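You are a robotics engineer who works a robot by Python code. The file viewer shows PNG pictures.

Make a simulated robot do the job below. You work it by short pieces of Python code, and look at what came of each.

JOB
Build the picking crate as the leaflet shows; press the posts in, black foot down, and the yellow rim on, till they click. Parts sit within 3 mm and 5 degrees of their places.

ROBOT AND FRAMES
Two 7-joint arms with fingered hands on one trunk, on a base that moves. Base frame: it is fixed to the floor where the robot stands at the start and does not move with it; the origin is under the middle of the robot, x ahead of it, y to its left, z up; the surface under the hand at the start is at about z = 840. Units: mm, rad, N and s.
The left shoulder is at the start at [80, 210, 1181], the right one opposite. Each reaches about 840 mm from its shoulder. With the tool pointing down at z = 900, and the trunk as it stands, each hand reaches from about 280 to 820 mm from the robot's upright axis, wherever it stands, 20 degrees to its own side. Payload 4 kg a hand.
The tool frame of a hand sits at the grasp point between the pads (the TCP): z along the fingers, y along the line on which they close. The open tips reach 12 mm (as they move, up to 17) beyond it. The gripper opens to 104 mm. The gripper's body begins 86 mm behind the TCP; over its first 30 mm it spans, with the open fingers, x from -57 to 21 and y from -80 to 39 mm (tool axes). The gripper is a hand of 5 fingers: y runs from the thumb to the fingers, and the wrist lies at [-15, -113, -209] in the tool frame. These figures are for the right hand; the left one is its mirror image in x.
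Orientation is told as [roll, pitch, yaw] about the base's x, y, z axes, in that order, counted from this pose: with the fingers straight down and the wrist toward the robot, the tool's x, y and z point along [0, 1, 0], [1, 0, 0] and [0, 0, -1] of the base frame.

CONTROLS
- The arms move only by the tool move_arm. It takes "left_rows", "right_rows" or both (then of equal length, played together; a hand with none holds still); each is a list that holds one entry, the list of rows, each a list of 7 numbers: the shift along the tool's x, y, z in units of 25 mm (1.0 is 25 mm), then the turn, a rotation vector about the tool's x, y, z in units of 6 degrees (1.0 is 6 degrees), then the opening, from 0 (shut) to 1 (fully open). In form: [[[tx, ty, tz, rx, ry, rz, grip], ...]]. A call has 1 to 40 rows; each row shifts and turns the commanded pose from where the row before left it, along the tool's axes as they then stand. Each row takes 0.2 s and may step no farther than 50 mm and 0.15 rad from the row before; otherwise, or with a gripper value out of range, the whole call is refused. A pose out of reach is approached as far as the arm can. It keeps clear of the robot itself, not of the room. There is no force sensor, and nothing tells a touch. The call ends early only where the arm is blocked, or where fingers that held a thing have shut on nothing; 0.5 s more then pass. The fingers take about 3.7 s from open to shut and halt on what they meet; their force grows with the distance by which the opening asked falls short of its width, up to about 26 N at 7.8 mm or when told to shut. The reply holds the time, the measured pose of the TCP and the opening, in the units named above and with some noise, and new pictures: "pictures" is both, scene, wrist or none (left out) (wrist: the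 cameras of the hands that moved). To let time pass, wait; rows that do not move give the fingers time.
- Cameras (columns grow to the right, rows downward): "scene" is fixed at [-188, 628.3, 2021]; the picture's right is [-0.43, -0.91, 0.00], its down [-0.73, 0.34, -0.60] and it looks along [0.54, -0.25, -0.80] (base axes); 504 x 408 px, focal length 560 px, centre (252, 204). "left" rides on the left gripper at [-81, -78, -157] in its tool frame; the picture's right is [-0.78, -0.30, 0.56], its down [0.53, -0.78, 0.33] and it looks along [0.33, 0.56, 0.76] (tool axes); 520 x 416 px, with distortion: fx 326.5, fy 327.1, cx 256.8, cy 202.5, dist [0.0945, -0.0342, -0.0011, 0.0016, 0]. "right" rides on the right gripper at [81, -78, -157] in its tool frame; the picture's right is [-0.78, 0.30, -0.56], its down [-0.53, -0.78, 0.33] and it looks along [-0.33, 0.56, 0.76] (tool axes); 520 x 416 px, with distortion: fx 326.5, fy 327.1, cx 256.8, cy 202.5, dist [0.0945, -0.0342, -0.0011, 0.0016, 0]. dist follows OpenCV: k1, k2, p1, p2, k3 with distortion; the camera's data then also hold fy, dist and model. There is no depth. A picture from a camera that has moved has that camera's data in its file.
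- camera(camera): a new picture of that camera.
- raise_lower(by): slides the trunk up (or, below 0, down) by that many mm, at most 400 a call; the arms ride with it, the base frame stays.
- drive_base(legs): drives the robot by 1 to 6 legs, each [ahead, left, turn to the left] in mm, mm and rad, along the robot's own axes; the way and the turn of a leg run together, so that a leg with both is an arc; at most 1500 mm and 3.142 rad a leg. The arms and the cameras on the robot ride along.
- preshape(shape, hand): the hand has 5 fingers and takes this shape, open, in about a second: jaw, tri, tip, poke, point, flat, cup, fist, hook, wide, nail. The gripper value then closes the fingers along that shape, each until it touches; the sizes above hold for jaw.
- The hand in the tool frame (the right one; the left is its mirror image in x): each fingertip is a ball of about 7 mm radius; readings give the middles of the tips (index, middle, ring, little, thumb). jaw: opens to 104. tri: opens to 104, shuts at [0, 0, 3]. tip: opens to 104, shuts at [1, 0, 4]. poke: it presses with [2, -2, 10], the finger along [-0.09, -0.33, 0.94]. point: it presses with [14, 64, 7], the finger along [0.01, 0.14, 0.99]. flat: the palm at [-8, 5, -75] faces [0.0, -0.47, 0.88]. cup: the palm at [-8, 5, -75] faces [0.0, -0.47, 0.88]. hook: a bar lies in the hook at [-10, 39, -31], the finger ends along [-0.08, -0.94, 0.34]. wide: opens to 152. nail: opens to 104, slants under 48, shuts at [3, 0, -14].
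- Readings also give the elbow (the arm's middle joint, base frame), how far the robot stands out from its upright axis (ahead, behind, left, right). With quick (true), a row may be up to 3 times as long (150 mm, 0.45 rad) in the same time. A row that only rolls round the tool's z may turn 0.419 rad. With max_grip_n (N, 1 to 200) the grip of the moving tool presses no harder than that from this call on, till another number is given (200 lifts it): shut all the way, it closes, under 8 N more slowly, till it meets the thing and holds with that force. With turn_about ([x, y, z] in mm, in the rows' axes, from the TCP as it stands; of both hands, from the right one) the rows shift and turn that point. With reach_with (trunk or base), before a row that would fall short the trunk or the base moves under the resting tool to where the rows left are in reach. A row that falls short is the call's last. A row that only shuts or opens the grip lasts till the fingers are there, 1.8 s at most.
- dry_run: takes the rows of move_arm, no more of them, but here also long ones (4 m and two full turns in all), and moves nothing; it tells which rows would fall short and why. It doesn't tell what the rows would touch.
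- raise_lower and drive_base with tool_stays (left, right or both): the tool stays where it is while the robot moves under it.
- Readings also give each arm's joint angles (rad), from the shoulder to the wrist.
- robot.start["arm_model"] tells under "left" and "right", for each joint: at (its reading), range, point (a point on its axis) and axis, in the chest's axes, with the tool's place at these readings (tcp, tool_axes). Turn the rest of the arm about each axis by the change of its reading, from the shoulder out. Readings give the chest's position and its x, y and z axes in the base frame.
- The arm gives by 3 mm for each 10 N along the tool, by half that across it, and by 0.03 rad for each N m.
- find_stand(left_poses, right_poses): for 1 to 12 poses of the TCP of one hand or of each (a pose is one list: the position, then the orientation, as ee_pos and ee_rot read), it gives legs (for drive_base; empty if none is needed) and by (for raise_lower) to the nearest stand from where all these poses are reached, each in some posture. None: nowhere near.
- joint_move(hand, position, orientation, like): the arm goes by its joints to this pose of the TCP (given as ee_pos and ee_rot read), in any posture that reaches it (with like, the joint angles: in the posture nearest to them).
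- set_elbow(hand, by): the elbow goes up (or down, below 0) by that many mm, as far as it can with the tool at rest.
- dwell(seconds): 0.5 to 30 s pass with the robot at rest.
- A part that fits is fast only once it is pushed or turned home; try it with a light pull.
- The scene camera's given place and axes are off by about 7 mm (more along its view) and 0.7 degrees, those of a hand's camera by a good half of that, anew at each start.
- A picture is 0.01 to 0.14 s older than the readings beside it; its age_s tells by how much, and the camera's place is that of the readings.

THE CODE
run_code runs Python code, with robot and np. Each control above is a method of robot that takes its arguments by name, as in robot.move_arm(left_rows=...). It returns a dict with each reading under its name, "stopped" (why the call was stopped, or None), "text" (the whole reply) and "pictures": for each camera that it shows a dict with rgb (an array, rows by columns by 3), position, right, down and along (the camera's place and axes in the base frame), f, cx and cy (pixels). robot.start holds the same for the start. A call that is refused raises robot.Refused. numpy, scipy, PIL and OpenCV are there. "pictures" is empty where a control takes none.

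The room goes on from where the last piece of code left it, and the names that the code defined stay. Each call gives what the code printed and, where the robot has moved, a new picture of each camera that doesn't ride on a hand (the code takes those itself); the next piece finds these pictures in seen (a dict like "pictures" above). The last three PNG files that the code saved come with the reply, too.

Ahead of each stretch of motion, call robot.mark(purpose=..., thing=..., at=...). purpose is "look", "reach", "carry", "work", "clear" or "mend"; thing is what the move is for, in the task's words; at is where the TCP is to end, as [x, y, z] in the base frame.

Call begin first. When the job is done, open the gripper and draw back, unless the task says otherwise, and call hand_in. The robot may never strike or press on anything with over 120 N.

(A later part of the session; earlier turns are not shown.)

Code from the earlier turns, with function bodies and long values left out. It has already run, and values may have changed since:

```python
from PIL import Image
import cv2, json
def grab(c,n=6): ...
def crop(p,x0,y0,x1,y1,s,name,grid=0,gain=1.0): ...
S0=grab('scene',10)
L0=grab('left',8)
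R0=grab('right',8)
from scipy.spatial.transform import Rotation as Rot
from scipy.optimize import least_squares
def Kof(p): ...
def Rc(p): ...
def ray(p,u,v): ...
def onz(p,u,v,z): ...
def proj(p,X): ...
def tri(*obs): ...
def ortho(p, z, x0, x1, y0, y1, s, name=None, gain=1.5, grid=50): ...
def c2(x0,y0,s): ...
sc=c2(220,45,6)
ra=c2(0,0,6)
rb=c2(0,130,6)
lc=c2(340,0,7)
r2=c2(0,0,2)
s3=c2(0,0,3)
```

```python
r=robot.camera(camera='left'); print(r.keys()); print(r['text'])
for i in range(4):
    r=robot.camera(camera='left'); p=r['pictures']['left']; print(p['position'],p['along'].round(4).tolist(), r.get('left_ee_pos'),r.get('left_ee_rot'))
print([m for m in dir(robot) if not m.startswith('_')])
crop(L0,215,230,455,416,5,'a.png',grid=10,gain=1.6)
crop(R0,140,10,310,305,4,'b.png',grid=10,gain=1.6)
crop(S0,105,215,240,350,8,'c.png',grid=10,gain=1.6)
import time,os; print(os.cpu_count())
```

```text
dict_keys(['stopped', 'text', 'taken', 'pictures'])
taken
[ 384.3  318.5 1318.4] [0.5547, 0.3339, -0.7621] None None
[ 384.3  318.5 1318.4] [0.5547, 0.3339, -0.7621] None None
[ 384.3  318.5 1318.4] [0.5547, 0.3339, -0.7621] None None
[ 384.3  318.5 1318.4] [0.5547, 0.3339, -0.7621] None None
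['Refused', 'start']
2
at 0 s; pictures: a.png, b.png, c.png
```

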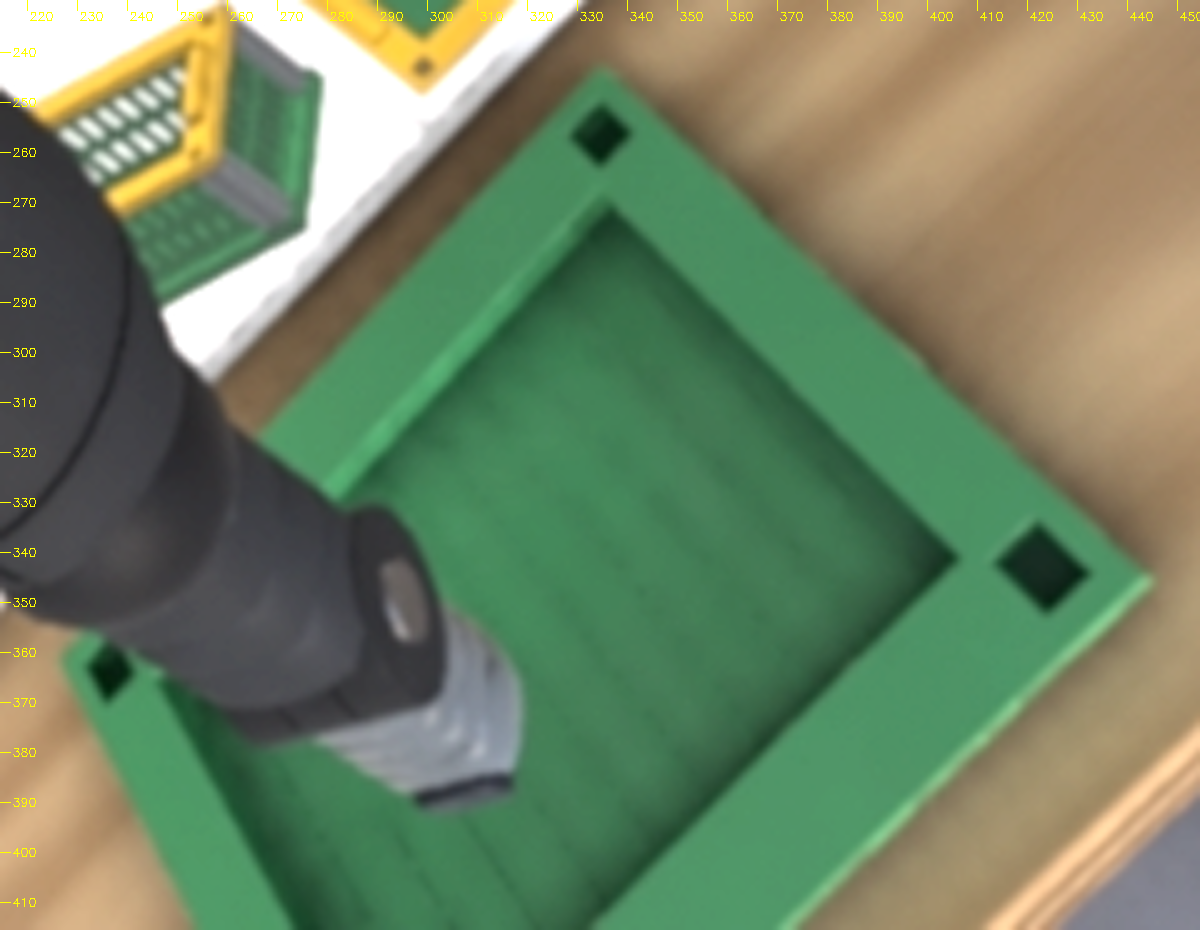

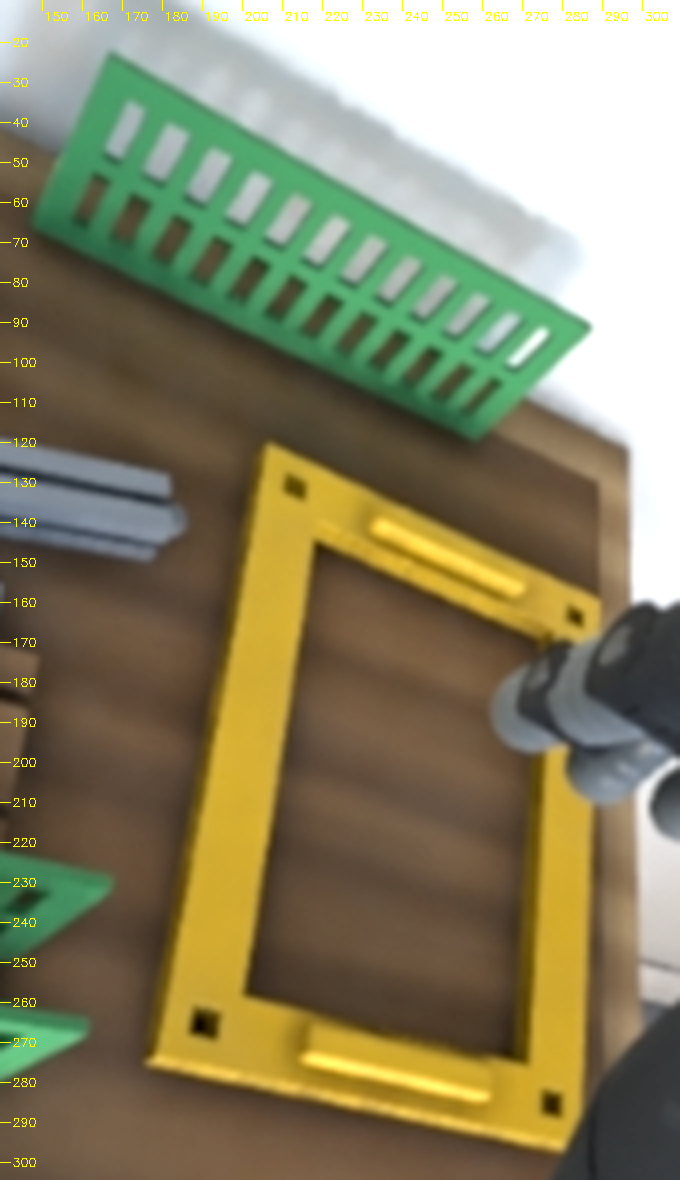

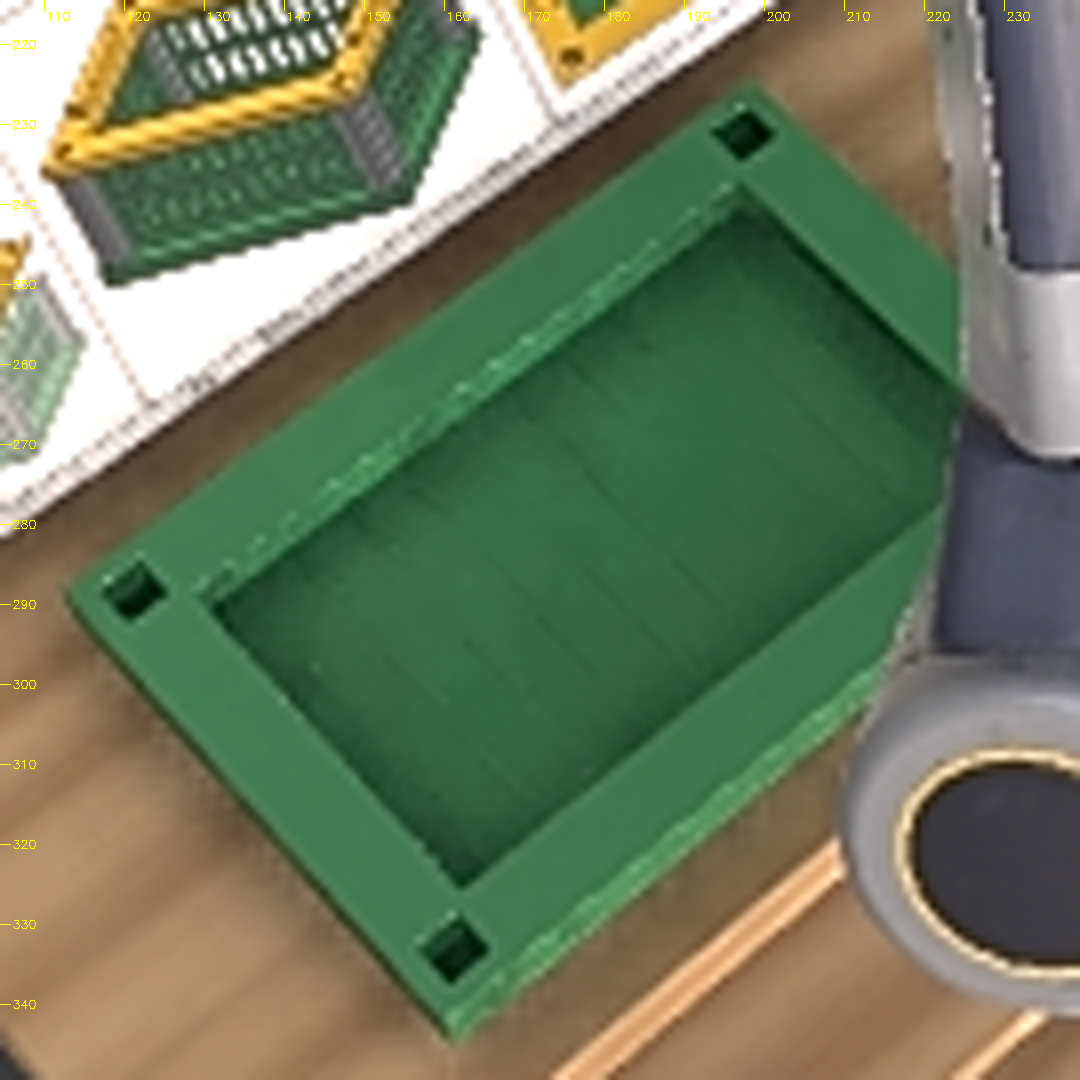

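```python
def corr(p,c):
    q=dict(p); R=Rc(p); q['position']=np.array(p['position'],float)+R@c[:3]
    R2=R@Rot.from_rotvec(c[3:6]).as_matrix(); q['right'],q['down'],q['along']=R2.T; return q
la=c2(215,230,5); r4=c2(140,10,4); s8=c2(105,215,8); sl=c2(10,90,6); ll=c2(170,30,5)
def T(m,n,l):
    x,y,a=m[n+'x'],m[n+'y'],m[n+'a']; c,s=np.cos(a),np.sin(a)
    return np.array([x+c*l[0]-s*l[1],y+s*l[0]+c*l[1],l[2]])
m0=dict(zt=840,zm=843,zb=858,zr=853,ha=114,hb=74,bx=452,by=518,ba=.32,rx=760,ry=-120,ra=.29,mx=730,my=0,ma=.29,mw=185,ml=240,
 Fx=905,Fy=25,Fa=.29,Nx=605,Ny=158,Na=.29,LL=110,PH=88,Px=590,Py=55,Pa=.29,Qx=552,Qy=43,Qa=.29,SL=70,
 Ax=828,Ay=180,Aa=1.3,Bx=770,By=68,Ba=2.05,Cx=670,Cy=58,Ca=3.43,Dx=652,Dy=203,Da=.29,pw=12,pl=45,Kx=615,Ky=62,Ka=.29,kh=16,kl=85,kw=45,kb=8)
th=2.5
OB=[]
def ob(f,*o): 
    for c,uv in o: OB.append((f,c,uv))
ob(lambda m:T(m,'b',(m['hb'],-m['ha'],m['zb'])),('s',s8(742,133)),('l',la(601,133)))
ob(lambda m:T(m,'b',(m['hb'],m['ha'],m['zb'])),('s',s8(135,589)),('l',la(109,670)))
ob(lambda m:T(m,'b',(-m['hb'],m['ha'],m['zb'])),('s',s8(454,948)))
ob(lambda m:T(m,'b',(-m['hb'],-m['ha'],m['zb'])),('l',la(1042,568)))
ob(lambda m:T(m,'r',(m['ha'],m['hb'],m['zr'])),('s',sc(500,358)),('r',r4(295,486)))
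ob(lambda m:T(m,'r',(m['ha'],-m['hb'],m['zr'])),('s',sc(714,221)),('r',r4(575,615)))
ob(lambda m:T(m,'r',(-m['ha'],m['hb'],m['zr'])),('s',sc(850,627)),('r',r4(205,1024)))
ob(lambda m:T(m,'r',(-m['ha'],-m['hb'],m['zr'])),('r',r4(552,1103)))
ob(lambda m:T(m,'m',(m['mw'],m['ml'],m['zm'])),('l',lc(28,622)),('r',ra(142,0)))
ob(lambda m:T(m,'m',(m['mw'],-m['ml'],m['zm'])),('s',sc(608,128)),('r',r4(599,482)))
ob(lambda m:T(m,'m',(-m['mw'],m['ml'],m['zm'])),('s',sc(553,1075)))
ob(lambda m:T(m,'m',(-m['mw'],-m['ml'],m['zm'])),('s',sc(1210,520)))
ob(lambda m:T(m,'F',(th,m['LL'],m['zm']+m['PH'])),('s',sc(209,270)),('r',ra(1005,135)))
ob(lambda m:T(m,'F',(-th,m['LL'],m['zm'])),('s',sc(218,412)),('r',ra(886,402)),('l',lc(525,75)))
ob(lambda m:T(m,'F',(0,-m['LL'],m['zm']+m['PH'])),('s',sc(529,64)),('r',r4(593,326)))
ob(lambda m:T(m,'F',(-th,-m['LL'],m['zm'])),('s',sc(522,205)),('r',r4(478,442)))
ob(lambda m:T(m,'N',(m['LL'],0,m['zm']+m['PH'])),('l',lc(647,395)),('r',ra(214,378)))
ob(lambda m:T(m,'N',(-m['LL'],th,m['zm'])),('s',sc(612,995)))
ob(lambda m:T(m,'N',(-m['LL'],0,m['zm']+m['PH'])),('s',sc(637,858)))
ob(lambda m:T(m,'N',(m['LL'],-th,m['zm'])),('r',ra(200,690)))
ob(lambda m:T(m,'P',(0,-m['SL'],m['zm']+m['PH'])),('s',sc(755,567)),('r',rb(1010,603)))
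ob(lambda m:T(m,'P',(0,m['SL'],m['zm']+m['PH'])),('s',sc(538,735)),('r',rb(94,405)))
ob(lambda m:T(m,'P',(-th,-m['SL'],m['zm'])),('r',rb(860,724)))
ob(lambda m:T(m,'P',(-th,m['SL'],m['zm'])),('r',rb(84,588)))
ob(lambda m:T(m,'Q',(0,-m['SL'],m['zm']+m['PH'])),('s',sc(828,620)),('r',rb(974,820)))
ob(lambda m:T(m,'Q',(0,m['SL'],m['zm']+m['PH'])),('s',sc(610,790)))
ob(lambda m:T(m,'Q',(-th,-m['SL'],m['zm'])),('r',rb(830,912)))
def pc(n,a,b,c): return lambda m:T(m,n,(a*m['pl'],b*m['pw'],m['zm']+c*2*m['pw']))
ob(pc('A',1,-1,1),('l',lc(209,350)),('r',ra(489,123)))
ob(pc('A',-1,-1,1),('l',lc(632,112)),('r',ra(797,457)))
ob(pc('A',1,1,0),('l',lc(260,488)),('r',ra(387,235)))
ob(pc('A',-1,1,0),('l',lc(677,268)),('r',ra(695,548)))
ob(pc('B',1,-1,1),('l',lc(920,217)),('r',ra(708,688)))
ob(pc('B',1,1,1),('l',lc(1062,220)))
ob(pc('B',-1,-1,1),('r',ra(1096,772)),('s',sc(465,430)))
ob(pc('B',-1,1,0),('r',ra(1070,902)))
ob(pc('B',1,1,0),('r',ra(685,832)))
ob(pc('C',-1,-1,1),('r',rb(729,118)),('s',sc(461,583)))
ob(pc('C',-1,1,1),('r',rb(846,156)),('s',sc(495,560)))
ob(pc('D',1,-1,1),('l',lc(640,677)),('r',ra(101,568)))
ob(pc('D',1,1,1),('l',lc(549,775)))
ob(pc('D',-1,-1,1),('l',lc(1092,865)),('s',sc(379,812)))
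ob(pc('D',-1,1,0),('l',lc(990,1028)),('s',sc(338,874)))
ob(lambda m:T(m,'K',(m['kl'],m['kw']+m['kb'],m['zm']+m['kh'])),('r',rb(357,98)))
ob(lambda m:T(m,'K',(m['kl'],m['kw']-m['kb'],m['zm']+m['kh'])),('r',rb(449,127)),('l',lc(1150,465)))
ob(lambda m:T(m,'K',(m['kl'],-m['kw']-m['kb'],m['zm']+m['kh'])),('r',rb(901,262)),('s',sc(555,568)))
ob(lambda m:T(m,'K',(-m['kl'],m['kw']+m['kb'],m['zm']+m['kh'])),('r',rb(82,889)))
ob(lambda m:T(m,'K',(-m['kl'],m['kw']-m['kb'],m['zm']+m['kh'])),('r',rb(196,902)))
ob(lambda m:T(m,'K',(-m['kl'],-m['kw']-m['kb'],m['zm']+m['kh'])),('r',rb(758,959)),('s',sc(812,762)))
ob(lambda m:T(m,'K',(-m['kl'],-m['kw']+m['kb'],m['zm'])),('r',rb(648,970)),('s',sc(785,806)))
# free points on the leaflet
FP={'lf1':[('s',sl(1015,30)),('l',ll(288,32))],'lf2':[('s',sl(920,636)),('l',ll(469,923))],'lf3':[('s',sl(999,793)),('l',ll(648,1067))],'lf4':[('s',sl(1225,636)),('l',ll(919,786))],'lf5':[('s',sl(1157,484)),('l',ll(748,621))],'lf6':[('s',sl(1030,112)),('l',ll(354,155))]}
cams={'s':S0,'l':L0,'r':R0}
for k,o in FP.items():
    X,_=tri(*[(cams[c],*uv) for c,uv in o])
    for i,a in enumerate('xyz'): m0[k+a]=X[i]
    ob((lambda k:lambda m:np.array([m[k+a] for a in 'xyz']))(k),*o)
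keys=list(m0)
def res(v):
    m=dict(zip(keys,v)); cs=v[len(keys):].reshape(3,6)
    cc={k:corr(cams[k],cs[i]) for i,k in enumerate('slr')}
    out=[(proj(cc[c],f(m))[0]-uv)/0.5 for f,c,uv in OB]
    out.append(cs[0]/np.array([5,5,9,.009,.009,.009])); out.append(cs[1]/np.array([2.5,2.5,4,.005,.005,.005])); out.append(cs[2]/np.array([2.5,2.5,4,.005,.005,.005]))
    out.append([(m['zm']-843)/5,(m['zt']-840),(m['Ca']-3.43)/.05])
    return np.concatenate(out)
sol=least_squares(res,np.r_[[m0[k] for k in keys],np.zeros(18)],x_scale='jac',loss='soft_l1')
M=dict(zip(keys,sol.x)); CS=sol.x[len(keys):].reshape(3,6)
print({k:round(float(v),3 if k.endswith('a') and k!='ha' else 1) for k,v in M.items()}); print(CS[:,:3],CS[:,3:]*1000)
rr=sol.fun[:2*len(OB)].reshape(-1,2)*.5; print(np.sqrt((rr**2).mean()),[(i,OB[i][1],rr[i].round(1).tolist()) for i in range(len(OB)) if np.abs(rr[i]).max()>1])
CAL={'scene':CS[0],'left':CS[1],'right':CS[2]}
```

```text
{'zt': 840.0, 'zm': 842.8, 'zb': 855.0, 'zr': 855.6, 'ha': 115.6, 'hb': 75.2, 'bx': 453.9, 'by': 518.3, 'ba': 0.32, 'rx': 753.6, 'ry': -116.8, 'ra': 0.277, 'mx': 726.9, 'my': 4.5, 'ma': 0.325, 'mw': 194.5, 'ml': 229.8, 'Fx': 918.0, 'Fy': 22.4, 'Fa': 0.326, 'Nx': 599.2, 'Ny': 151.0, 'Na': 0.337, 'LL': 108.8, 'PH': 90.6, 'Px': 593.8, 'Py': 54.1, 'Pa': 0.326, 'Qx': 555.6, 'Qy': 41.0, 'Qa': 0.322, 'SL': 68.9, 'Ax': 825.9, 'Ay': 175.9, 'Aa': 1.307, 'Bx': 766.5, 'By': 64.9, 'Ba': 2.102, 'Cx': 670.8, 'Cy': 54.9, 'Ca': 3.455, 'Dx': 649.5, 'Dy': 198.6, 'Da': 0.313, 'pw': 12.2, 'pl': 46.2, 'Kx': 612.3, 'Ky': 60.3, 'Ka': 0.326, 'kh': 23.4, 'kl': 77.7, 'kw': 45.3, 'kb': 7.7, 'lf1x': 782.5, 'lf1y': 372.3, 'lf1z': 1099.0, 'lf2x': 645.0, 'lf2y': 484.0, 'lf2z': 930.7, 'lf3x': 606.3, 'lf3y': 472.7, 'lf3z': 862.4, 'lf4x': 640.7, 'lf4y': 356.0, 'lf4z': 863.0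, 'lf5x': 679.6, 'lf5y': 366.9, 'lf5z': 929.8, 'lf6x': 761.1, 'lf6y': 376.4, 'lf6z': 1076.0}
[[ 0.22 -3.25 -0.17]
 [-0.65  0.2  -4.85]
 [-0.95  0.34  5.38]] [[-15.53  -5.09  -2.76]
 [  7.28   0.74  -2.23]
 [ -1.9    1.2   -0.52]]
0.33986197903052634 [(32, 'r', [1.1, -2.8])]
at 0 s; pictures: none, as the robot has not moved
```

```python
TA=0.325; U=np.array([np.cos(TA),np.sin(TA),0]); V=np.array([-np.sin(TA),np.cos(TA),0]); Z=np.array([0,0,1.]); DN=-Z
def W(u,v,z): return U*u+V*v+Z*z
def UV(X): X=np.array(X,float); return np.array([X@U,X@V,X[...,2]]).T
R_0=np.array([[0,1,0],[1,0,0],[0,0,-1.]]).T
def rpy2R(r): return Rot.from_euler('xyz',r).as_matrix()@R_0
def R2rpy(R): return Rot.from_matrix(R@R_0.T).as_euler('xyz')
def Ryz(y,z):
    z=np.array(z,float);z/=np.linalg.norm(z);y=np.array(y,float);y=y-z*(y@z);y/=np.linalg.norm(y);return np.array([np.cross(y,z),y,z]).T
def Rz(a): return Rot.from_rotvec([0,0,a]).as_matrix()
def rv(v):
    return cv2.Rodrigues(np.array(v,float))[0]
def lg(R): return Rot.from_matrix(R).as_rotvec()
AM=robot.start['arm_model']
def fk(h,q):
    a=AM[h]; R=np.eye(3); t=np.zeros(3); pts=[];axs=[]
    for i in range(7):
        p=np.array(a['point'][i]); ax=np.array(a['axis'][i]); pts.append(R@p+t); axs.append(R@ax)
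        Ri=rv(ax*(q[i]-a['at'][i])); t=R@(p-Ri@p)+t; R=R@Ri
    return R@np.array(a['tcp'])+t, R@np.array(a['tool_axes']).T, np.array(pts), np.array(axs)
def ik(h,p,R,q0,it=80,qn=None):
    q=np.array(q0,float); rg=np.array(AM[h]['range']); mid=rg.mean(1); hw=(rg[:,1]-rg[:,0])/2
    for k in range(it):
        pp,RR,pts,axs=fk(h,q); e=np.r_[(p-pp)/300,lg(R@RR.T)]
        J=np.r_[np.cross(axs,pp-pts).T/300,axs.T]
        free=np.ones(7)
        for _ in range(3):
            Jf=J*free; Ji=Jf.T@np.linalg.inv(Jf@Jf.T+1e-3*np.eye(6)); g=-0.15*((q-mid)/hw)**5*free
            dq=Ji@e+(np.eye(7)-Ji@Jf)@g
            bad=((q+dq<rg[:,0])&(q<=rg[:,0]+1e-6))|((q+dq>rg[:,1])&(q>=rg[:,1]-1e-6))
            if not bad.any(): break
            free[bad]=0
        dq*=min(1,0.3/max(1e-9,np.abs(dq).max())); q=np.clip(q+dq,rg[:,0],rg[:,1])
        if np.abs(dq).max()<1e-3: break
    pp,RR,pts,axs=fk(h,q)
    return q,np.linalg.norm(p-pp)+300*np.linalg.norm(lg(R@RR.T)),pts
def dirv(a): return np.array([np.cos(a),np.sin(a),0])
def pickR(h,d,t):
    y=np.cross(DN,d)*(1 if h=='right' else -1); return Ryz(y,DN*np.cos(t)+d*np.sin(t))
def insR(h,hd,t):
    y=np.cross(hd,DN)*(1 if h=='right' else -1); return Ryz(y,hd*np.cos(t)+DN*np.sin(t))
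rad=np.radians
def pp_(n,s): return np.array([M[n+'x'],M[n+'y'],860])-dirv(M[n+'a'])*s
K=[('pickA','right',pp_('A',20),pickR('right',dirv(M['Aa']),rad(30))),('pickB','right',pp_('B',20),pickR('right',dirv(M['Ba']),rad(30))),
('pickC','right',pp_('C',36),pickR('right',dirv(M['Ca']),rad(25))),('pickCl','left',pp_('C',36),pickR('left',dirv(M['Ca']),rad(25))),
('pickDr','right',pp_('D',20),pickR('right',dirv(M['Da']),rad(30))),('pickDl','left',pp_('D',20),pickR('left',dirv(M['Da']),rad(8))),
('FL','right',W(671,462,925),insR('right',U,rad(30))),('FR','right',W(671,231,925),insR('right',U,rad(30))),('NL','right',W(520,462,925),insR('right',U,rad(25))),('NR','right',W(520,231,925),insR('right',U,rad(30))),
('NRl','left',W(520,231,925),insR('left',U,rad(8))),
('Nr','right',W(616,-48,918),Ryz(V,DN)),('Nl','left',W(616,-48,918),Ryz(-V,DN)),('Qr','right',W(540,-138,918),Ryz(U,DN)),('Ql','left',W(540,-138,918),Ryz(U,DN)),
('sLr','right',W(596,462,1035),Ryz(V,DN)),('sLr2','right',W(596,462,930),Ryz(V,DN)),('sLl','left',W(596,462,1035),Ryz(V,DN)),('sRl','left',W(596,231,1035),Ryz(-V,DN)),('F','right',W(877,-272,918),Ryz(U,DN)),
('lFr','right',W(671,347,1035),Ryz(U,DN)),('lFr2','right',W(671,347,930),Ryz(U,DN)),('lNr','right',W(520,347,1035),Ryz(U,DN)),('lNl','left',W(520,347,1035),Ryz(U,DN)),('lFl','left',W(671,347,1035),Ryz(U,DN)),('rim','right',W(677,-426,856),Ryz(V,DN))]
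def test(u,v,hd,zc=1181):
    c=W(u,v,zc); Rb=Rz(TA+hd); print('stand',u,v,hd,zc)
    for n,h,p,R in K:
        q,e,pts=ik(h,Rb.T@(p-c),Rb.T@R,AM[h]['at'])
        print('  %-7s e=%5.1f'%(n,e),q,'elb',UV(Rb@pts[3]+c).round())
test(110,50,0.1)
Sc=corr(S0,CAL['scene']); Lc=corr(L0,CAL['left']); Rcn=corr(R0,CAL['right'])
for z in (150,250,350): print(z,[onz(Sc,*s3(*p),z).round() for p in [(1200,1053),(1040,1130),(1000,1215),(1330,1100)]])
print('table back',UV(onz(Rcn,*r4(629,449),840)),UV(onz(Lc,*lc(0,520),840)),UV(onz(Lc,*lc(410,0),840)),'front',UV(onz(Sc,*s3(416,1143),840)),UV(onz(Sc,*s3(90,752),840)),UV(onz(Lc,*la(985,928),840)))
for z in (1300,1350,1400,1450): print(z,UV(onz(Sc,*s3(505,140),z)),UV(onz(Sc,*s3(760,0),z)),UV(onz(Sc,*s3(310,0),z)))
```

```text
stand 110 50 0.1 1181
  pickA   e=  0.0 [-0.31  0.79  0.75  1.14 -0.28 -0.98  0.44] elb [390. -60. 961.]
  pickB   e=  0.0 [ 0.18  0.89  0.7   0.95  0.26 -1.55 -0.62] elb [ 432. -157.  981.]
  pickC   e= 13.1 [ 0.29  1.34  1.26  0.03 -0.69 -1.85 -1.62] elb [ 497. -190. 1107.]
  pickCl  e=127.6 [-0.56  1.36 -0.56  0.03  1.33 -1.28 -1.09] elb [ 430.  146. 1102.]
  pickDr  e=  0.0 [-1.16  0.78  1.06  1.35 -1.43 -1.45  1.95] elb [255.  48. 962.]
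  pickDl  e= 11.4 [-0.81  1.37 -1.29  0.03  0.73 -1.72  2.35] elb [ 401.   89. 1118.]
  FL      e=  0.3 [-0.92  1.26 -0.33  0.15 -0.58 -0.42 -0.24] elb [ 359.   83. 1073.]
  FR      e=  0.0 [-0.54  0.5  -0.16  1.46 -0.04 -0.81 -1.12] elb [313. -79. 909.]
  NL      e=  0.0 [-1.02  0.94 -0.53  0.78 -0.63 -0.87 -0.12] elb [318.  51. 990.]
  NR      e=  0.0 [-0.79  0.23 -0.24  1.83 -0.42 -0.99 -0.77] elb [ 243. -117.  885.]
  NRl     e=  0.1 [ 0.37 -0.37  0.02  2.07  1.39 -1.16 -2.86] elb [ 54. 208. 908.]
  Nr      e=  0.0 [ 0.78  1.09 -1.19  1.43  1.56 -1.47 -0.94] elb [ 401. -333. 1037.]
  Nl      e=  0.0 [-0.08  1.18 -1.03  0.99  1.39 -1.29 -0.79] elb [ 439.  287. 1059.]
  Qr      e=  0.1 [-0.88  0.41  1.11  2.24 -0.24 -1.76 -0.34] elb [255. -51. 902.]
  Ql      e=  0.0 [-0.47  1.37 -1.48  1.21  0.7  -1.58  1.57] elb [ 446.  177. 1120.]
  sLr     e= 52.9 [-0.8   1.64  0.31  0.03  0.11 -1.11 -0.75] elb [ 389.   86. 1184.]
  sLr2    e= 51.8 [-0.8   1.48  0.3   0.03  0.16 -0.96 -0.82] elb [ 387.   84. 1134.]
  sLl     e=  0.0 [ 0.82  1.85 -1.67  1.42  1.28 -1.81  2.  ] elb [ 325.  505. 1267.]
  sRl     e=  0.0 [ 0.67  1.46 -1.18  1.28  1.91 -1.59 -1.01] elb [ 366.  485. 1140.]
  F       e=  0.0 [ 0.21  1.27  0.55  0.47 -0.29 -1.08 -0.4 ] elb [ 489. -174. 1078.]
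  lFr     e=  2.5 [-0.85  1.66  0.19  0.03 -0.71 -1.31  0.98] elb [ 380.   93. 1188.]
  lFr2    e=  0.8 [-0.85  1.47  0.18  0.05 -0.74 -1.17  1.07] elb [ 377.   90. 1133.]
  lNr     e=  0.0 [-1.31  1.32  0.58  0.86 -1.14 -1.62  0.79] elb [ 242.  132. 1092.]
  lNl     e=  0.0 [ 1.28  1.48 -1.24  2.09  1.25 -1.4   0.67] elb [ 203.  561. 1147.]
  lFl     e=  0.0 [ 0.85  1.43 -1.19  1.51  1.1  -1.36  0.49] elb [ 324.  516. 1134.]
  rim     e= 34.2 [ 0.76  1.38  1.24  0.03 -0.74 -1.76 -2.25] elb [ 452. -318. 1119.]
150 [array([ 258., -137.,  150.]), array([259.,  76., 150.]), array([196., 164., 150.]), array([ 150., -240.,  150.])]
250 [array([235., -96., 250.]), array([235., 106., 250.]), array([175., 188., 250.]), array([ 132., -193.,  250.])]
350 [array([211., -55., 350.]), array([211., 135., 350.]), array([155., 213., 350.]), array([ 114., -147.,  350.])]
table back [ 918.66 -480.78  840.  ] [917.46 -20.32 840.  ] [ 923.63 -176.82  840.  ] front [476.8  561.13 840.  ] [921.03 561.09 840.  ] [481.27 301.88 840.  ]
1300 [ 801.69  150.17 1300.  ] [ 797.48  -80.01 1300.  ] [1021.43  154.38 1300.  ]
1350 [ 747.92  184.98 1350.  ] [ 744.    -29.29 1350.  ] [ 952.47  188.89 1350.  ]
1400 [ 694.15  219.79 1400.  ] [ 690.52   21.44 1400.  ] [ 883.51  223.41 1400.  ]
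1450 [ 640.39  254.59 1450.  ] [ 637.05   72.16 1450.  ] [ 814.55  257.93 1450.  ]
at 0 s; pictures: none, as the robot has not moved
```

```python
def rows_from(p,R,poses):
    rows=[]
    for (p2,R2,g) in poses:
        rows.append([*(R.T@(p2-p)/25).tolist(),*(lg(R.T@R2)/rad(6)).tolist(),float(g)]); p,R=p2,R2
    return rows
ST=robot.start
CMD={h:[np.array(ST[h+'_ee_pos']),rpy2R([0,0,0]),1.0] for h in ('left','right')}
def dry(h,seq,stand=None):
    if stand is not None:
        x,y,a=ST['robot x, y, heading']; Rb=Rz(a)@Rz(TA+stand[2]).T; c=W(stand[0],stand[1],0)
        seq=[(Rb@(p-c)+np.array([x,y,0]),Rb@R) for p,R in seq]
    rows=rows_from(CMD[h][0],CMD[h][1],[(p,R,CMD[h][2]) for p,R in seq])
    try: r=robot.dry_run(**{h+'_rows':[rows]}); print(h,r['text'])
    except robot.Refused as e: print('REF',e)
KD={k[0]:(k[2],k[3]) for k in K}
def up(k,d=130): return (k[0]+Z*d,k[1])
KD['NRv']=(W(520,231,925),insR('right',V,rad(25)))
KD['NR8']=(W(520,231,925),insR('right',U,rad(8))); KD['NL8']=(W(520,462,925),insR('right',U,rad(8)))
KD['pickDr8']=(pp_('D',20),pickR('right',dirv(M['Da']),rad(8)))
KD['NLl']=(W(520,462,925),insR('left',U,rad(8)))
def seqof(*ns):
    s=[]
    for n in ns: s+=[up(KD[n]),KD[n],up(KD[n])]
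    return s
for stand in [(140,60,0.15),(120,100,0.2)]:
    print(stand)
    dry('right',seqof('pickB','FL','pickA','FR'),stand)
    dry('right',seqof('pickC','NR'),stand)
    dry('right',seqof('pickC','NRv'),stand)
    dry('right',seqof('pickDr8')+[(W(560,200,1100),Ryz(U,DN+V*.5))]+seqof('NL8'),stand)
    dry('left',seqof('pickDl')+[(W(560,300,1100),Ryz(U,DN+V*.5))]+seqof('NLl'),stand)
    dry('left',seqof('Nl'),stand)
```

```text
(140, 60, 0.15)
right every row is in reach
right fingertips at the last pose, as now bent (base frame): [[558.0, 149.0, 1048.0], [568.0, 149.0, 1063.0], [573.0, 148.0, 1079.0], [564.0, 147.0, 1102.0], [543.0, 33.0, 1054.0]]
right right hand would fall short: row 4, 5, 6 (row 4: the arm would meet the robot's body; short by 364.0 mm and 1.239 rad; another posture of the arm reaches the last pose; with reach_with the robot looks for a place from which the rows are in reach)
right fingertips at the last pose, as now bent (base frame): [[409.0, 172.0, 1048.0], [418.0, 172.0, 1063.0], [423.0, 171.0, 1079.0], [414.0, 170.0, 1102.0], [394.0, 56.0, 1054.0]]
right right hand would fall short: row 4, 5, 6 (row 4: the arm would meet the robot's body; short by 285.0 mm and 1.379 rad; another posture of the arm reaches the last pose; with reach_with the robot looks for a place from which the rows are in reach)
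right fingertips at the last pose, as now bent (base frame): [[343.0, 123.0, 1048.0], [344.0, 132.0, 1063.0], [344.0, 135.0, 1080.0], [344.0, 124.0, 1102.0], [459.0, 107.0, 1054.0]]
right every row is in reach
right fingertips at the last pose, as now bent (base frame): [[446.0, 400.0, 1049.0], [450.0, 400.0, 1065.0], [448.0, 401.0, 1083.0], [431.0, 401.0, 1100.0], [428.0, 284.0, 1055.0]]
left left hand would fall short: row 1, 2, 3, 4, 5, 6, 7 (row 1: the arm would meet the other arm; short by 255.0 mm and 0.628 rad; another posture of the arm reaches the last pose; with reach_with the robot looks for a place from which the rows are in reach)
left fingertips at the last pose, as now bent (base frame): [[430.0, 285.0, 1050.0], [433.0, 283.0, 1066.0], [432.0, 282.0, 1084.0], [416.0, 288.0, 1101.0], [448.0, 400.0, 1056.0]]
left left hand would fall short: row 1, 2, 3 (row 1: the arm would meet the other arm; short by 108.0 mm and 0.314 rad; the last pose is in reach with the trunk moved by 200.0 mm; with reach_with the robot looks for a place from which the rows are in reach)
left fingertips at the last pose, as now bent (base frame): [[440.0, -233.0, 1046.0], [457.0, -236.0, 1045.0], [474.0, -240.0, 1049.0], [489.0, -239.0, 1068.0], [464.0, -118.0, 1047.0]]
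(120, 100, 0.2)
right every row is in reach
right fingertips at the last pose, as now bent (base frame): [[577.0, 78.0, 1049.0], [586.0, 77.0, 1063.0], [591.0, 76.0, 1079.0], [582.0, 76.0, 1102.0], [555.0, -37.0, 1054.0]]
right right hand would fall short: row 4, 5, 6 (row 4: the arm would meet the robot's body; short by 365.0 mm and 1.257 rad; another posture of the arm reaches the last pose; with reach_with the robot looks for a place from which the rows are in reach)
right fingertips at the last pose, as now bent (base frame): [[429.0, 108.0, 1048.0], [438.0, 107.0, 1063.0], [443.0, 106.0, 1079.0], [434.0, 106.0, 1102.0], [407.0, -7.0, 1054.0]]
right right hand would fall short: row 4, 5, 6 (row 4: the arm would meet the robot's body; short by 284.0 mm and 1.361 rad; another posture of the arm reaches the last pose; with reach_with the robot looks for a place from which the rows are in reach)
right fingertips at the last pose, as now bent (base frame): [[361.0, 63.0, 1048.0], [361.0, 71.0, 1063.0], [362.0, 75.0, 1081.0], [362.0, 63.0, 1102.0], [475.0, 41.0, 1054.0]]
right every row is in reach
right fingertips at the last pose, as now bent (base frame): [[477.0, 334.0, 1049.0], [481.0, 334.0, 1065.0], [479.0, 335.0, 1083.0], [462.0, 336.0, 1100.0], [454.0, 219.0, 1055.0]]
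left left hand would fall short: row 1, 2, 3, 4 (row 1: the arm would meet the other arm; short by 313.0 mm and 0.663 rad; another posture of the arm reaches the last pose; with reach_with the robot looks for a place from which the rows are in reach)
left fingertips at the last pose, as now bent (base frame): [[455.0, 220.0, 1050.0], [459.0, 218.0, 1066.0], [457.0, 217.0, 1084.0], [441.0, 224.0, 1101.0], [479.0, 334.0, 1056.0]]
left left hand would fall short: row 1, 2, 3 (row 1: the arm would meet the other arm; short by 174.0 mm and 0.471 rad; the last pose is in reach with the trunk moved by 50.0 mm; with reach_with the robot looks for a place from which the rows are in reach)
left fingertips at the last pose, as now bent (base frame): [[440.0, -298.0, 1046.0], [456.0, -302.0, 1045.0], [473.0, -306.0, 1049.0], [488.0, -306.0, 1068.0], [469.0, -184.0, 1047.0]]
at 0 s; pictures: scene
```

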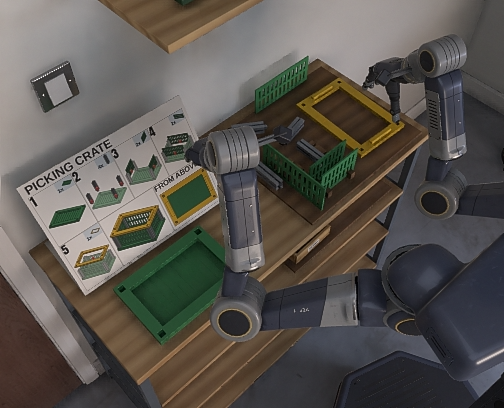

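```python
def dry(h,seq,stand=None,tag=''):
    if stand is not None:
        x,y,a=ST['robot x, y, heading']; Rb=Rz(a)@Rz(TA+stand[2]).T; c=W(stand[0],stand[1],stand[3] if len(stand)>3 else 0)
        seq=[(Rb@(k[0]-c)+np.array([x,y,0]),Rb@k[1]) for k in seq]
    rows=rows_from(CMD[h][0],CMD[h][1],[(k[0],k[1],CMD[h][2]) for k in seq])
    try: r=robot.dry_run(**{h+'_rows':[rows]}); t=r['text'].split('\n')[0]; print(tag,h,t[:150]); return 'every row' in t
    except robot.Refused as e: print(tag,'REF',e)
for stand in [(140,60,0.15),(110,40,0.2),(130,0,0.2),(140,60,0.15,80),(120,20,0.25,60)]:
    print(stand)
    for ns in [('pickB','FL','pickC','FR'),('pickC','FR','pickA','NR'),('FR','pickC','NL'),('FR','pickC','NR'),('NR','pickDr8'),('NL8','Qr','sLr'),('F','lFr','rim')]:
        dry('right',seqof(*ns),stand,str(ns))
```

```text
(140, 60, 0.15)
('pickB', 'FL', 'pickC', 'FR') right every row is in reach
('pickC', 'FR', 'pickA', 'NR') right right hand would fall short: row 4, 5, 6, 7, 10 (row 4: the arm would meet the robot's body; short by 327.0 mm and 1.222 rad; another posture of the a
('FR', 'pickC', 'NL') right every row is in reach
('FR', 'pickC', 'NR') right every row is in reach
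('NR', 'pickDr8') right right hand would fall short: row 4, 5, 6 (row 4: joint 6, 7 at its end (1 is at the shoulder); short by 50.0 mm and 0.541 rad; another posture of the 
('NL8', 'Qr', 'sLr') right right hand would fall short: row 7, 8, 9 (row 7: the arm would meet the robot's body; short by 69.0 mm and 0.175 rad; no clear posture reaches the las
('F', 'lFr', 'rim') right right hand would fall short: row 4, 6, 8 (row 4: the arm would meet the robot's body; short by 10.0 mm and 0.0 rad; another posture of the arm reaches
(110, 40, 0.2)
('pickB', 'FL', 'pickC', 'FR') right every row is in reach
('pickC', 'FR', 'pickA', 'NR') right right hand would fall short: row 4, 10 (row 4: the arm would meet the robot's body; short by 298.0 mm and 1.117 rad; another posture of the arm reache
('FR', 'pickC', 'NL') right every row is in reach
('FR', 'pickC', 'NR') right every row is in reach
('NR', 'pickDr8') right right hand would fall short: row 4, 5, 6 (row 4: joint 6, 7 at its end (1 is at the shoulder); short by 55.0 mm and 0.611 rad; another posture of the 
('NL8', 'Qr', 'sLr') right right hand would fall short: row 7, 8, 9 (row 7: the arm would meet the robot's body; short by 71.0 mm and 0.175 rad; no clear posture reaches the las
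('F', 'lFr', 'rim') right right hand would fall short: row 4, 5, 6, 8, 9 (row 4: the arm would meet the robot's body; short by 36.0 mm and 0.0 rad; no clear posture reaches the
(130, 0, 0.2)
('pickB', 'FL', 'pickC', 'FR') right right hand would fall short: row 5 (row 5: joint 4 at its end (1 is at the shoulder); short by 43.0 mm and 0.0 rad; another posture of the arm reaches
('pickC', 'FR', 'pickA', 'NR') right right hand would fall short: row 4, 10 (row 4: the arm would meet the robot's body; short by 290.0 mm and 1.082 rad; another posture of the arm reache
('FR', 'pickC', 'NL') right every row is in reach
('FR', 'pickC', 'NR') right every row is in reach
('NR', 'pickDr8') right right hand would fall short: row 4, 5, 6 (row 4: joint 6, 7 at its end (1 is at the shoulder); short by 47.0 mm and 0.506 rad; another posture of the 
('NL8', 'Qr', 'sLr') right right hand would fall short: row 7, 8, 9 (row 7: the arm would meet the robot's body; short by 94.0 mm and 0.244 rad; no clear posture reaches the las
('F', 'lFr', 'rim') right right hand would fall short: row 4, 5, 6 (row 4: the arm would meet the robot's body; short by 69.0 mm and 0.0 rad; another posture of the arm reaches
(140, 60, 0.15, 80)
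('pickB', 'FL', 'pickC', 'FR') right every row is in reach
('pickC', 'FR', 'pickA', 'NR') right right hand would fall short: row 4, 5, 6, 7, 10, 11, 12 (row 4: the arm would meet the other arm; short by 45.0 mm and 0.175 rad; another posture of t
('FR', 'pickC', 'NL') right every row is in reach
('FR', 'pickC', 'NR') right every row is in reach
('NR', 'pickDr8') right right hand would fall short: row 4, 5, 6 (row 4: joint 7 at its end (1 is at the shoulder); short by 48.0 mm and 0.506 rad; another posture of the arm
('NL8', 'Qr', 'sLr') right right hand would fall short: row 7, 8, 9 (row 7: joint 4 at its end (1 is at the shoulder); short by 14.0 mm and 0.035 rad; no clear posture reaches t
('F', 'lFr', 'rim') right right hand would fall short: row 8, 9 (row 8: joint 4 at its end (1 is at the shoulder); short by 109.0 mm and 0.0 rad; another posture of the arm rea
(120, 20, 0.25, 60)
('pickB', 'FL', 'pickC', 'FR') right right hand would fall short: row 5 (row 5: joint 4 at its end (1 is at the shoulder); short by 9.0 mm and 0.0 rad; another posture of the arm reaches 
('pickC', 'FR', 'pickA', 'NR') right right hand would fall short: row 4 (row 4: the arm would meet the other arm; short by 19.0 mm and 0.07 rad; another posture of the arm reaches the las
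('FR', 'pickC', 'NL') right every row is in reach
('FR', 'pickC', 'NR') right every row is in reach
('NR', 'pickDr8') right right hand would fall short: row 4, 5, 6 (row 4: joint 6, 7 at its end (1 is at the shoulder); short by 44.0 mm and 0.524 rad; another posture of the 
('NL8', 'Qr', 'sLr') right right hand would fall short: row 7, 8, 9 (row 7: joint 4 at its end (1 is at the shoulder); short by 39.0 mm and 0.105 rad; no clear posture reaches t
('F', 'lFr', 'rim') right right hand would fall short: row 8 (row 8: joint 4 at its end (1 is at the shoulder); short by 11.0 mm and 0.0 rad; another posture of the arm reaches
at 0 s; pictures: scene
```

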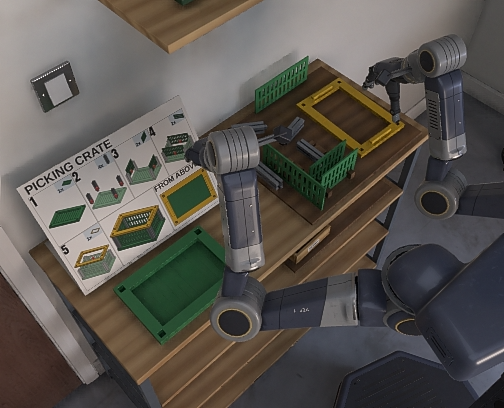

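```python
via=[(W(600,150,1080),Ryz(U,DN+V*.4))]
KD['rimL']=(W(677,-276,856),Ryz(V,DN)); KD['rimF']=(W(671,347,960),Ryz(U,DN))
KD['pickA']=(pp_('A',20),pickR('right',dirv(M['Aa']),rad(25)));KD['pickB']=(pp_('B',20),pickR('right',dirv(M['Ba']),rad(25)))
KD['pickC']=(pp_('C',36),pickR('right',dirv(M['Ca']),rad(20)))
for stand in [(145,80,0.2,50),(140,90,0.3,50),(130,100,0.35,50),(150,110,0.25,50)]:
    print(stand)
    for tag,sq in [('B FL A FR',seqof('pickB','FL','pickA','FR')),('FR C NR',seqof('FR','pickC','NR')),('NR D NL',seqof('NR')+via+seqof('pickDr8')+via+seqof('NL8')),('Q sL',seqof('Qr','sLr2')),('F',seqof('F','lFr2')),('rim',seqof('rimL','rimF'))]:
        dry('right',sq,stand,tag)
```

```text
(145, 80, 0.2, 50)
B FL A FR right every row is in reach
FR C NR right every row is in reach
NR D NL right every row is in reach
Q sL right every row is in reach
F right every row is in reach
rim right every row is in reach
(140, 90, 0.3, 50)
B FL A FR right every row is in reach
FR C NR right every row is in reach
NR D NL right every row is in reach
Q sL right every row is in reach
F right every row is in reach
rim right every row is in reach
(130, 100, 0.35, 50)
B FL A FR right every row is in reach
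FR C NR right every row is in reach
NR D NL right every row is in reach
Q sL right every row is in reach
F right every row is in reach
rim right every row is in reach
(150, 110, 0.25, 50)
B FL A FR right every row is in reach
FR C NR right every row is in reach
NR D NL right every row is in reach
Q sL right every row is in reach
F right every row is in reach
rim right every row is in reach
at 0 s; pictures: scene
```

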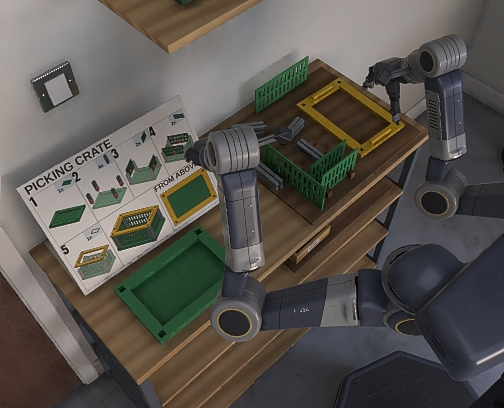

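```python
LOG=[dict(ST)]; PIC={'S0':S0,'L0':L0,'R0':R0}
for k,c in (('S0','scene'),('L0','left'),('R0','right')): PIC[k]['cam']=c; PIC[k]['st']=dict(ST)
def upd(r):
    global ST
    ST={**ST,**{k:v for k,v in r.items() if k!='pictures'}}; LOG.append(dict(ST)); return r
def snap(name,c,n=5):
    p=grab(c,n); p['cam']=c; p['st']=dict(ST)
    if c!='scene': p['cmd']=[CMD[c][0].copy(),CMD[c][1].copy()]
    PIC[name]=p; return p
def C(name):
    p=PIC[name]; return corr(p,CAL[p['cam']])
def meas(h): return np.array(ST[h+'_ee_pos']),rpy2R(ST[h+'_ee_rot'])
th_=0.526; tgt=W(145,80,0)[:2]-np.array([0.9,2.7])
A_=np.array([[np.sin(th_),-(1-np.cos(th_))],[1-np.cos(th_),np.sin(th_)]])/th_
al=np.linalg.solve(A_,tgt)
robot.mark(purpose='reach',thing='first post',at=[float(x) for x in pp_('B',20)])
r=upd(robot.drive_base(legs=[[float(al[0]),float(al[1]),th_]])); print(r['text'])
for h in CMD: CMD[h][:2]=meas(h)
snap('L1','left');snap('R1','right');snap('S1','scene')
r=upd(robot.raise_lower(by=50)); print(r['text'])
for h in CMD: CMD[h][:2]=meas(h)
snap('L2','left');snap('R2','right')
crop(PIC['L1'],0,0,520,416,2,'a.png',grid=20,gain=1.3);crop(PIC['R1'],0,0,520,416,2,'b.png',grid=20,gain=1.3)
```

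```text
time_s: 2.3
left_ee_pos: [317.7, 695.6, 1161.5]
left_ee_rot: [-0.004, 0.003, 0.515]
left_finger_gap: 103.7
left_shape: jaw
left_fingertips: [[-6.2, 57.6, 2.4], [11.4, 59.0, 4.0], [27.9, 59.7, -0.5], [42.9, 57.2, -19.1], [-0.2, -59.3, 1.8]]
left_joint angles: [1.04, 1.374, -0.471, 1.616, 1.068, -2.014, 0.133]
left_elbow: [73.3, 635.6, 1106.1]
right_ee_pos: [597.4, 361.2, 1126.3]
right_ee_rot: [-0.004, 0.005, 0.514]
right_finger_gap: 103.7
right_shape: jaw
right_fingertips: [[5.6, 57.2, 4.3], [-10.2, 59.3, 3.9], [-28.3, 58.9, -0.1], [-42.8, 57.5, -19.0], [0.1, -58.8, 1.9]]
right_joint angles: [-0.628, 1.232, 0.248, 1.496, -0.572, -2.016, 0.033]
right_elbow: [394.6, 231.4, 1063.5]
trunk travel left (down, up): [-556.0, 284.0]
robot x, y, heading: [112.6, 118.7, 0.51]
stands out: [618.0, 270.0, 534.0, 297.0]
chest position: [113.1, 122.0, 1181.5]
chest axes: [[0.8709, 0.4914, -0.0032], [-0.4914, 0.8709, -0.0023], [0.0016, 0.0036, 1.0]]
time_s: 3.5
left_ee_pos: [318.5, 694.5, 1211.0]
left_ee_rot: [-0.003, 0.001, 0.513]
left_finger_gap: 103.7
left_shape: jaw
left_fingertips: [[-6.2, 57.6, 2.4], [11.4, 59.0, 4.0], [27.9, 59.7, -0.5], [42.9, 57.2, -19.1], [-0.2, -59.3, 1.8]]
left_joint angles: [1.04, 1.372, -0.473, 1.618, 1.068, -2.012, 0.133]
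left_elbow: [71.4, 630.2, 1157.6]
right_ee_pos: [596.3, 359.8, 1176.1]
right_ee_rot: [-0.004, 0.003, 0.514]
right_finger_gap: 103.7
right_shape: jaw
right_fingertips: [[5.6, 57.2, 4.3], [-10.2, 59.3, 3.9], [-28.3, 58.9, -0.1], [-42.8, 57.5, -19.0], [0.1, -58.8, 1.9]]
right_joint angles: [-0.628, 1.229, 0.251, 1.499, -0.574, -2.014, 0.031]
right_elbow: [394.2, 228.6, 1112.6]
trunk travel left (down, up): [-606.0, 234.0]
robot x, y, heading: [112.7, 118.7, 0.51]
stands out: [618.0, 270.0, 534.0, 298.0]
chest position: [112.5, 123.8, 1231.9]
chest axes: [[0.871, 0.4913, -0.0029], [-0.4913, 0.871, -0.0017], [0.0016, 0.0029, 1.0]]
at 4 s; pictures: scene, a.png, b.png
```

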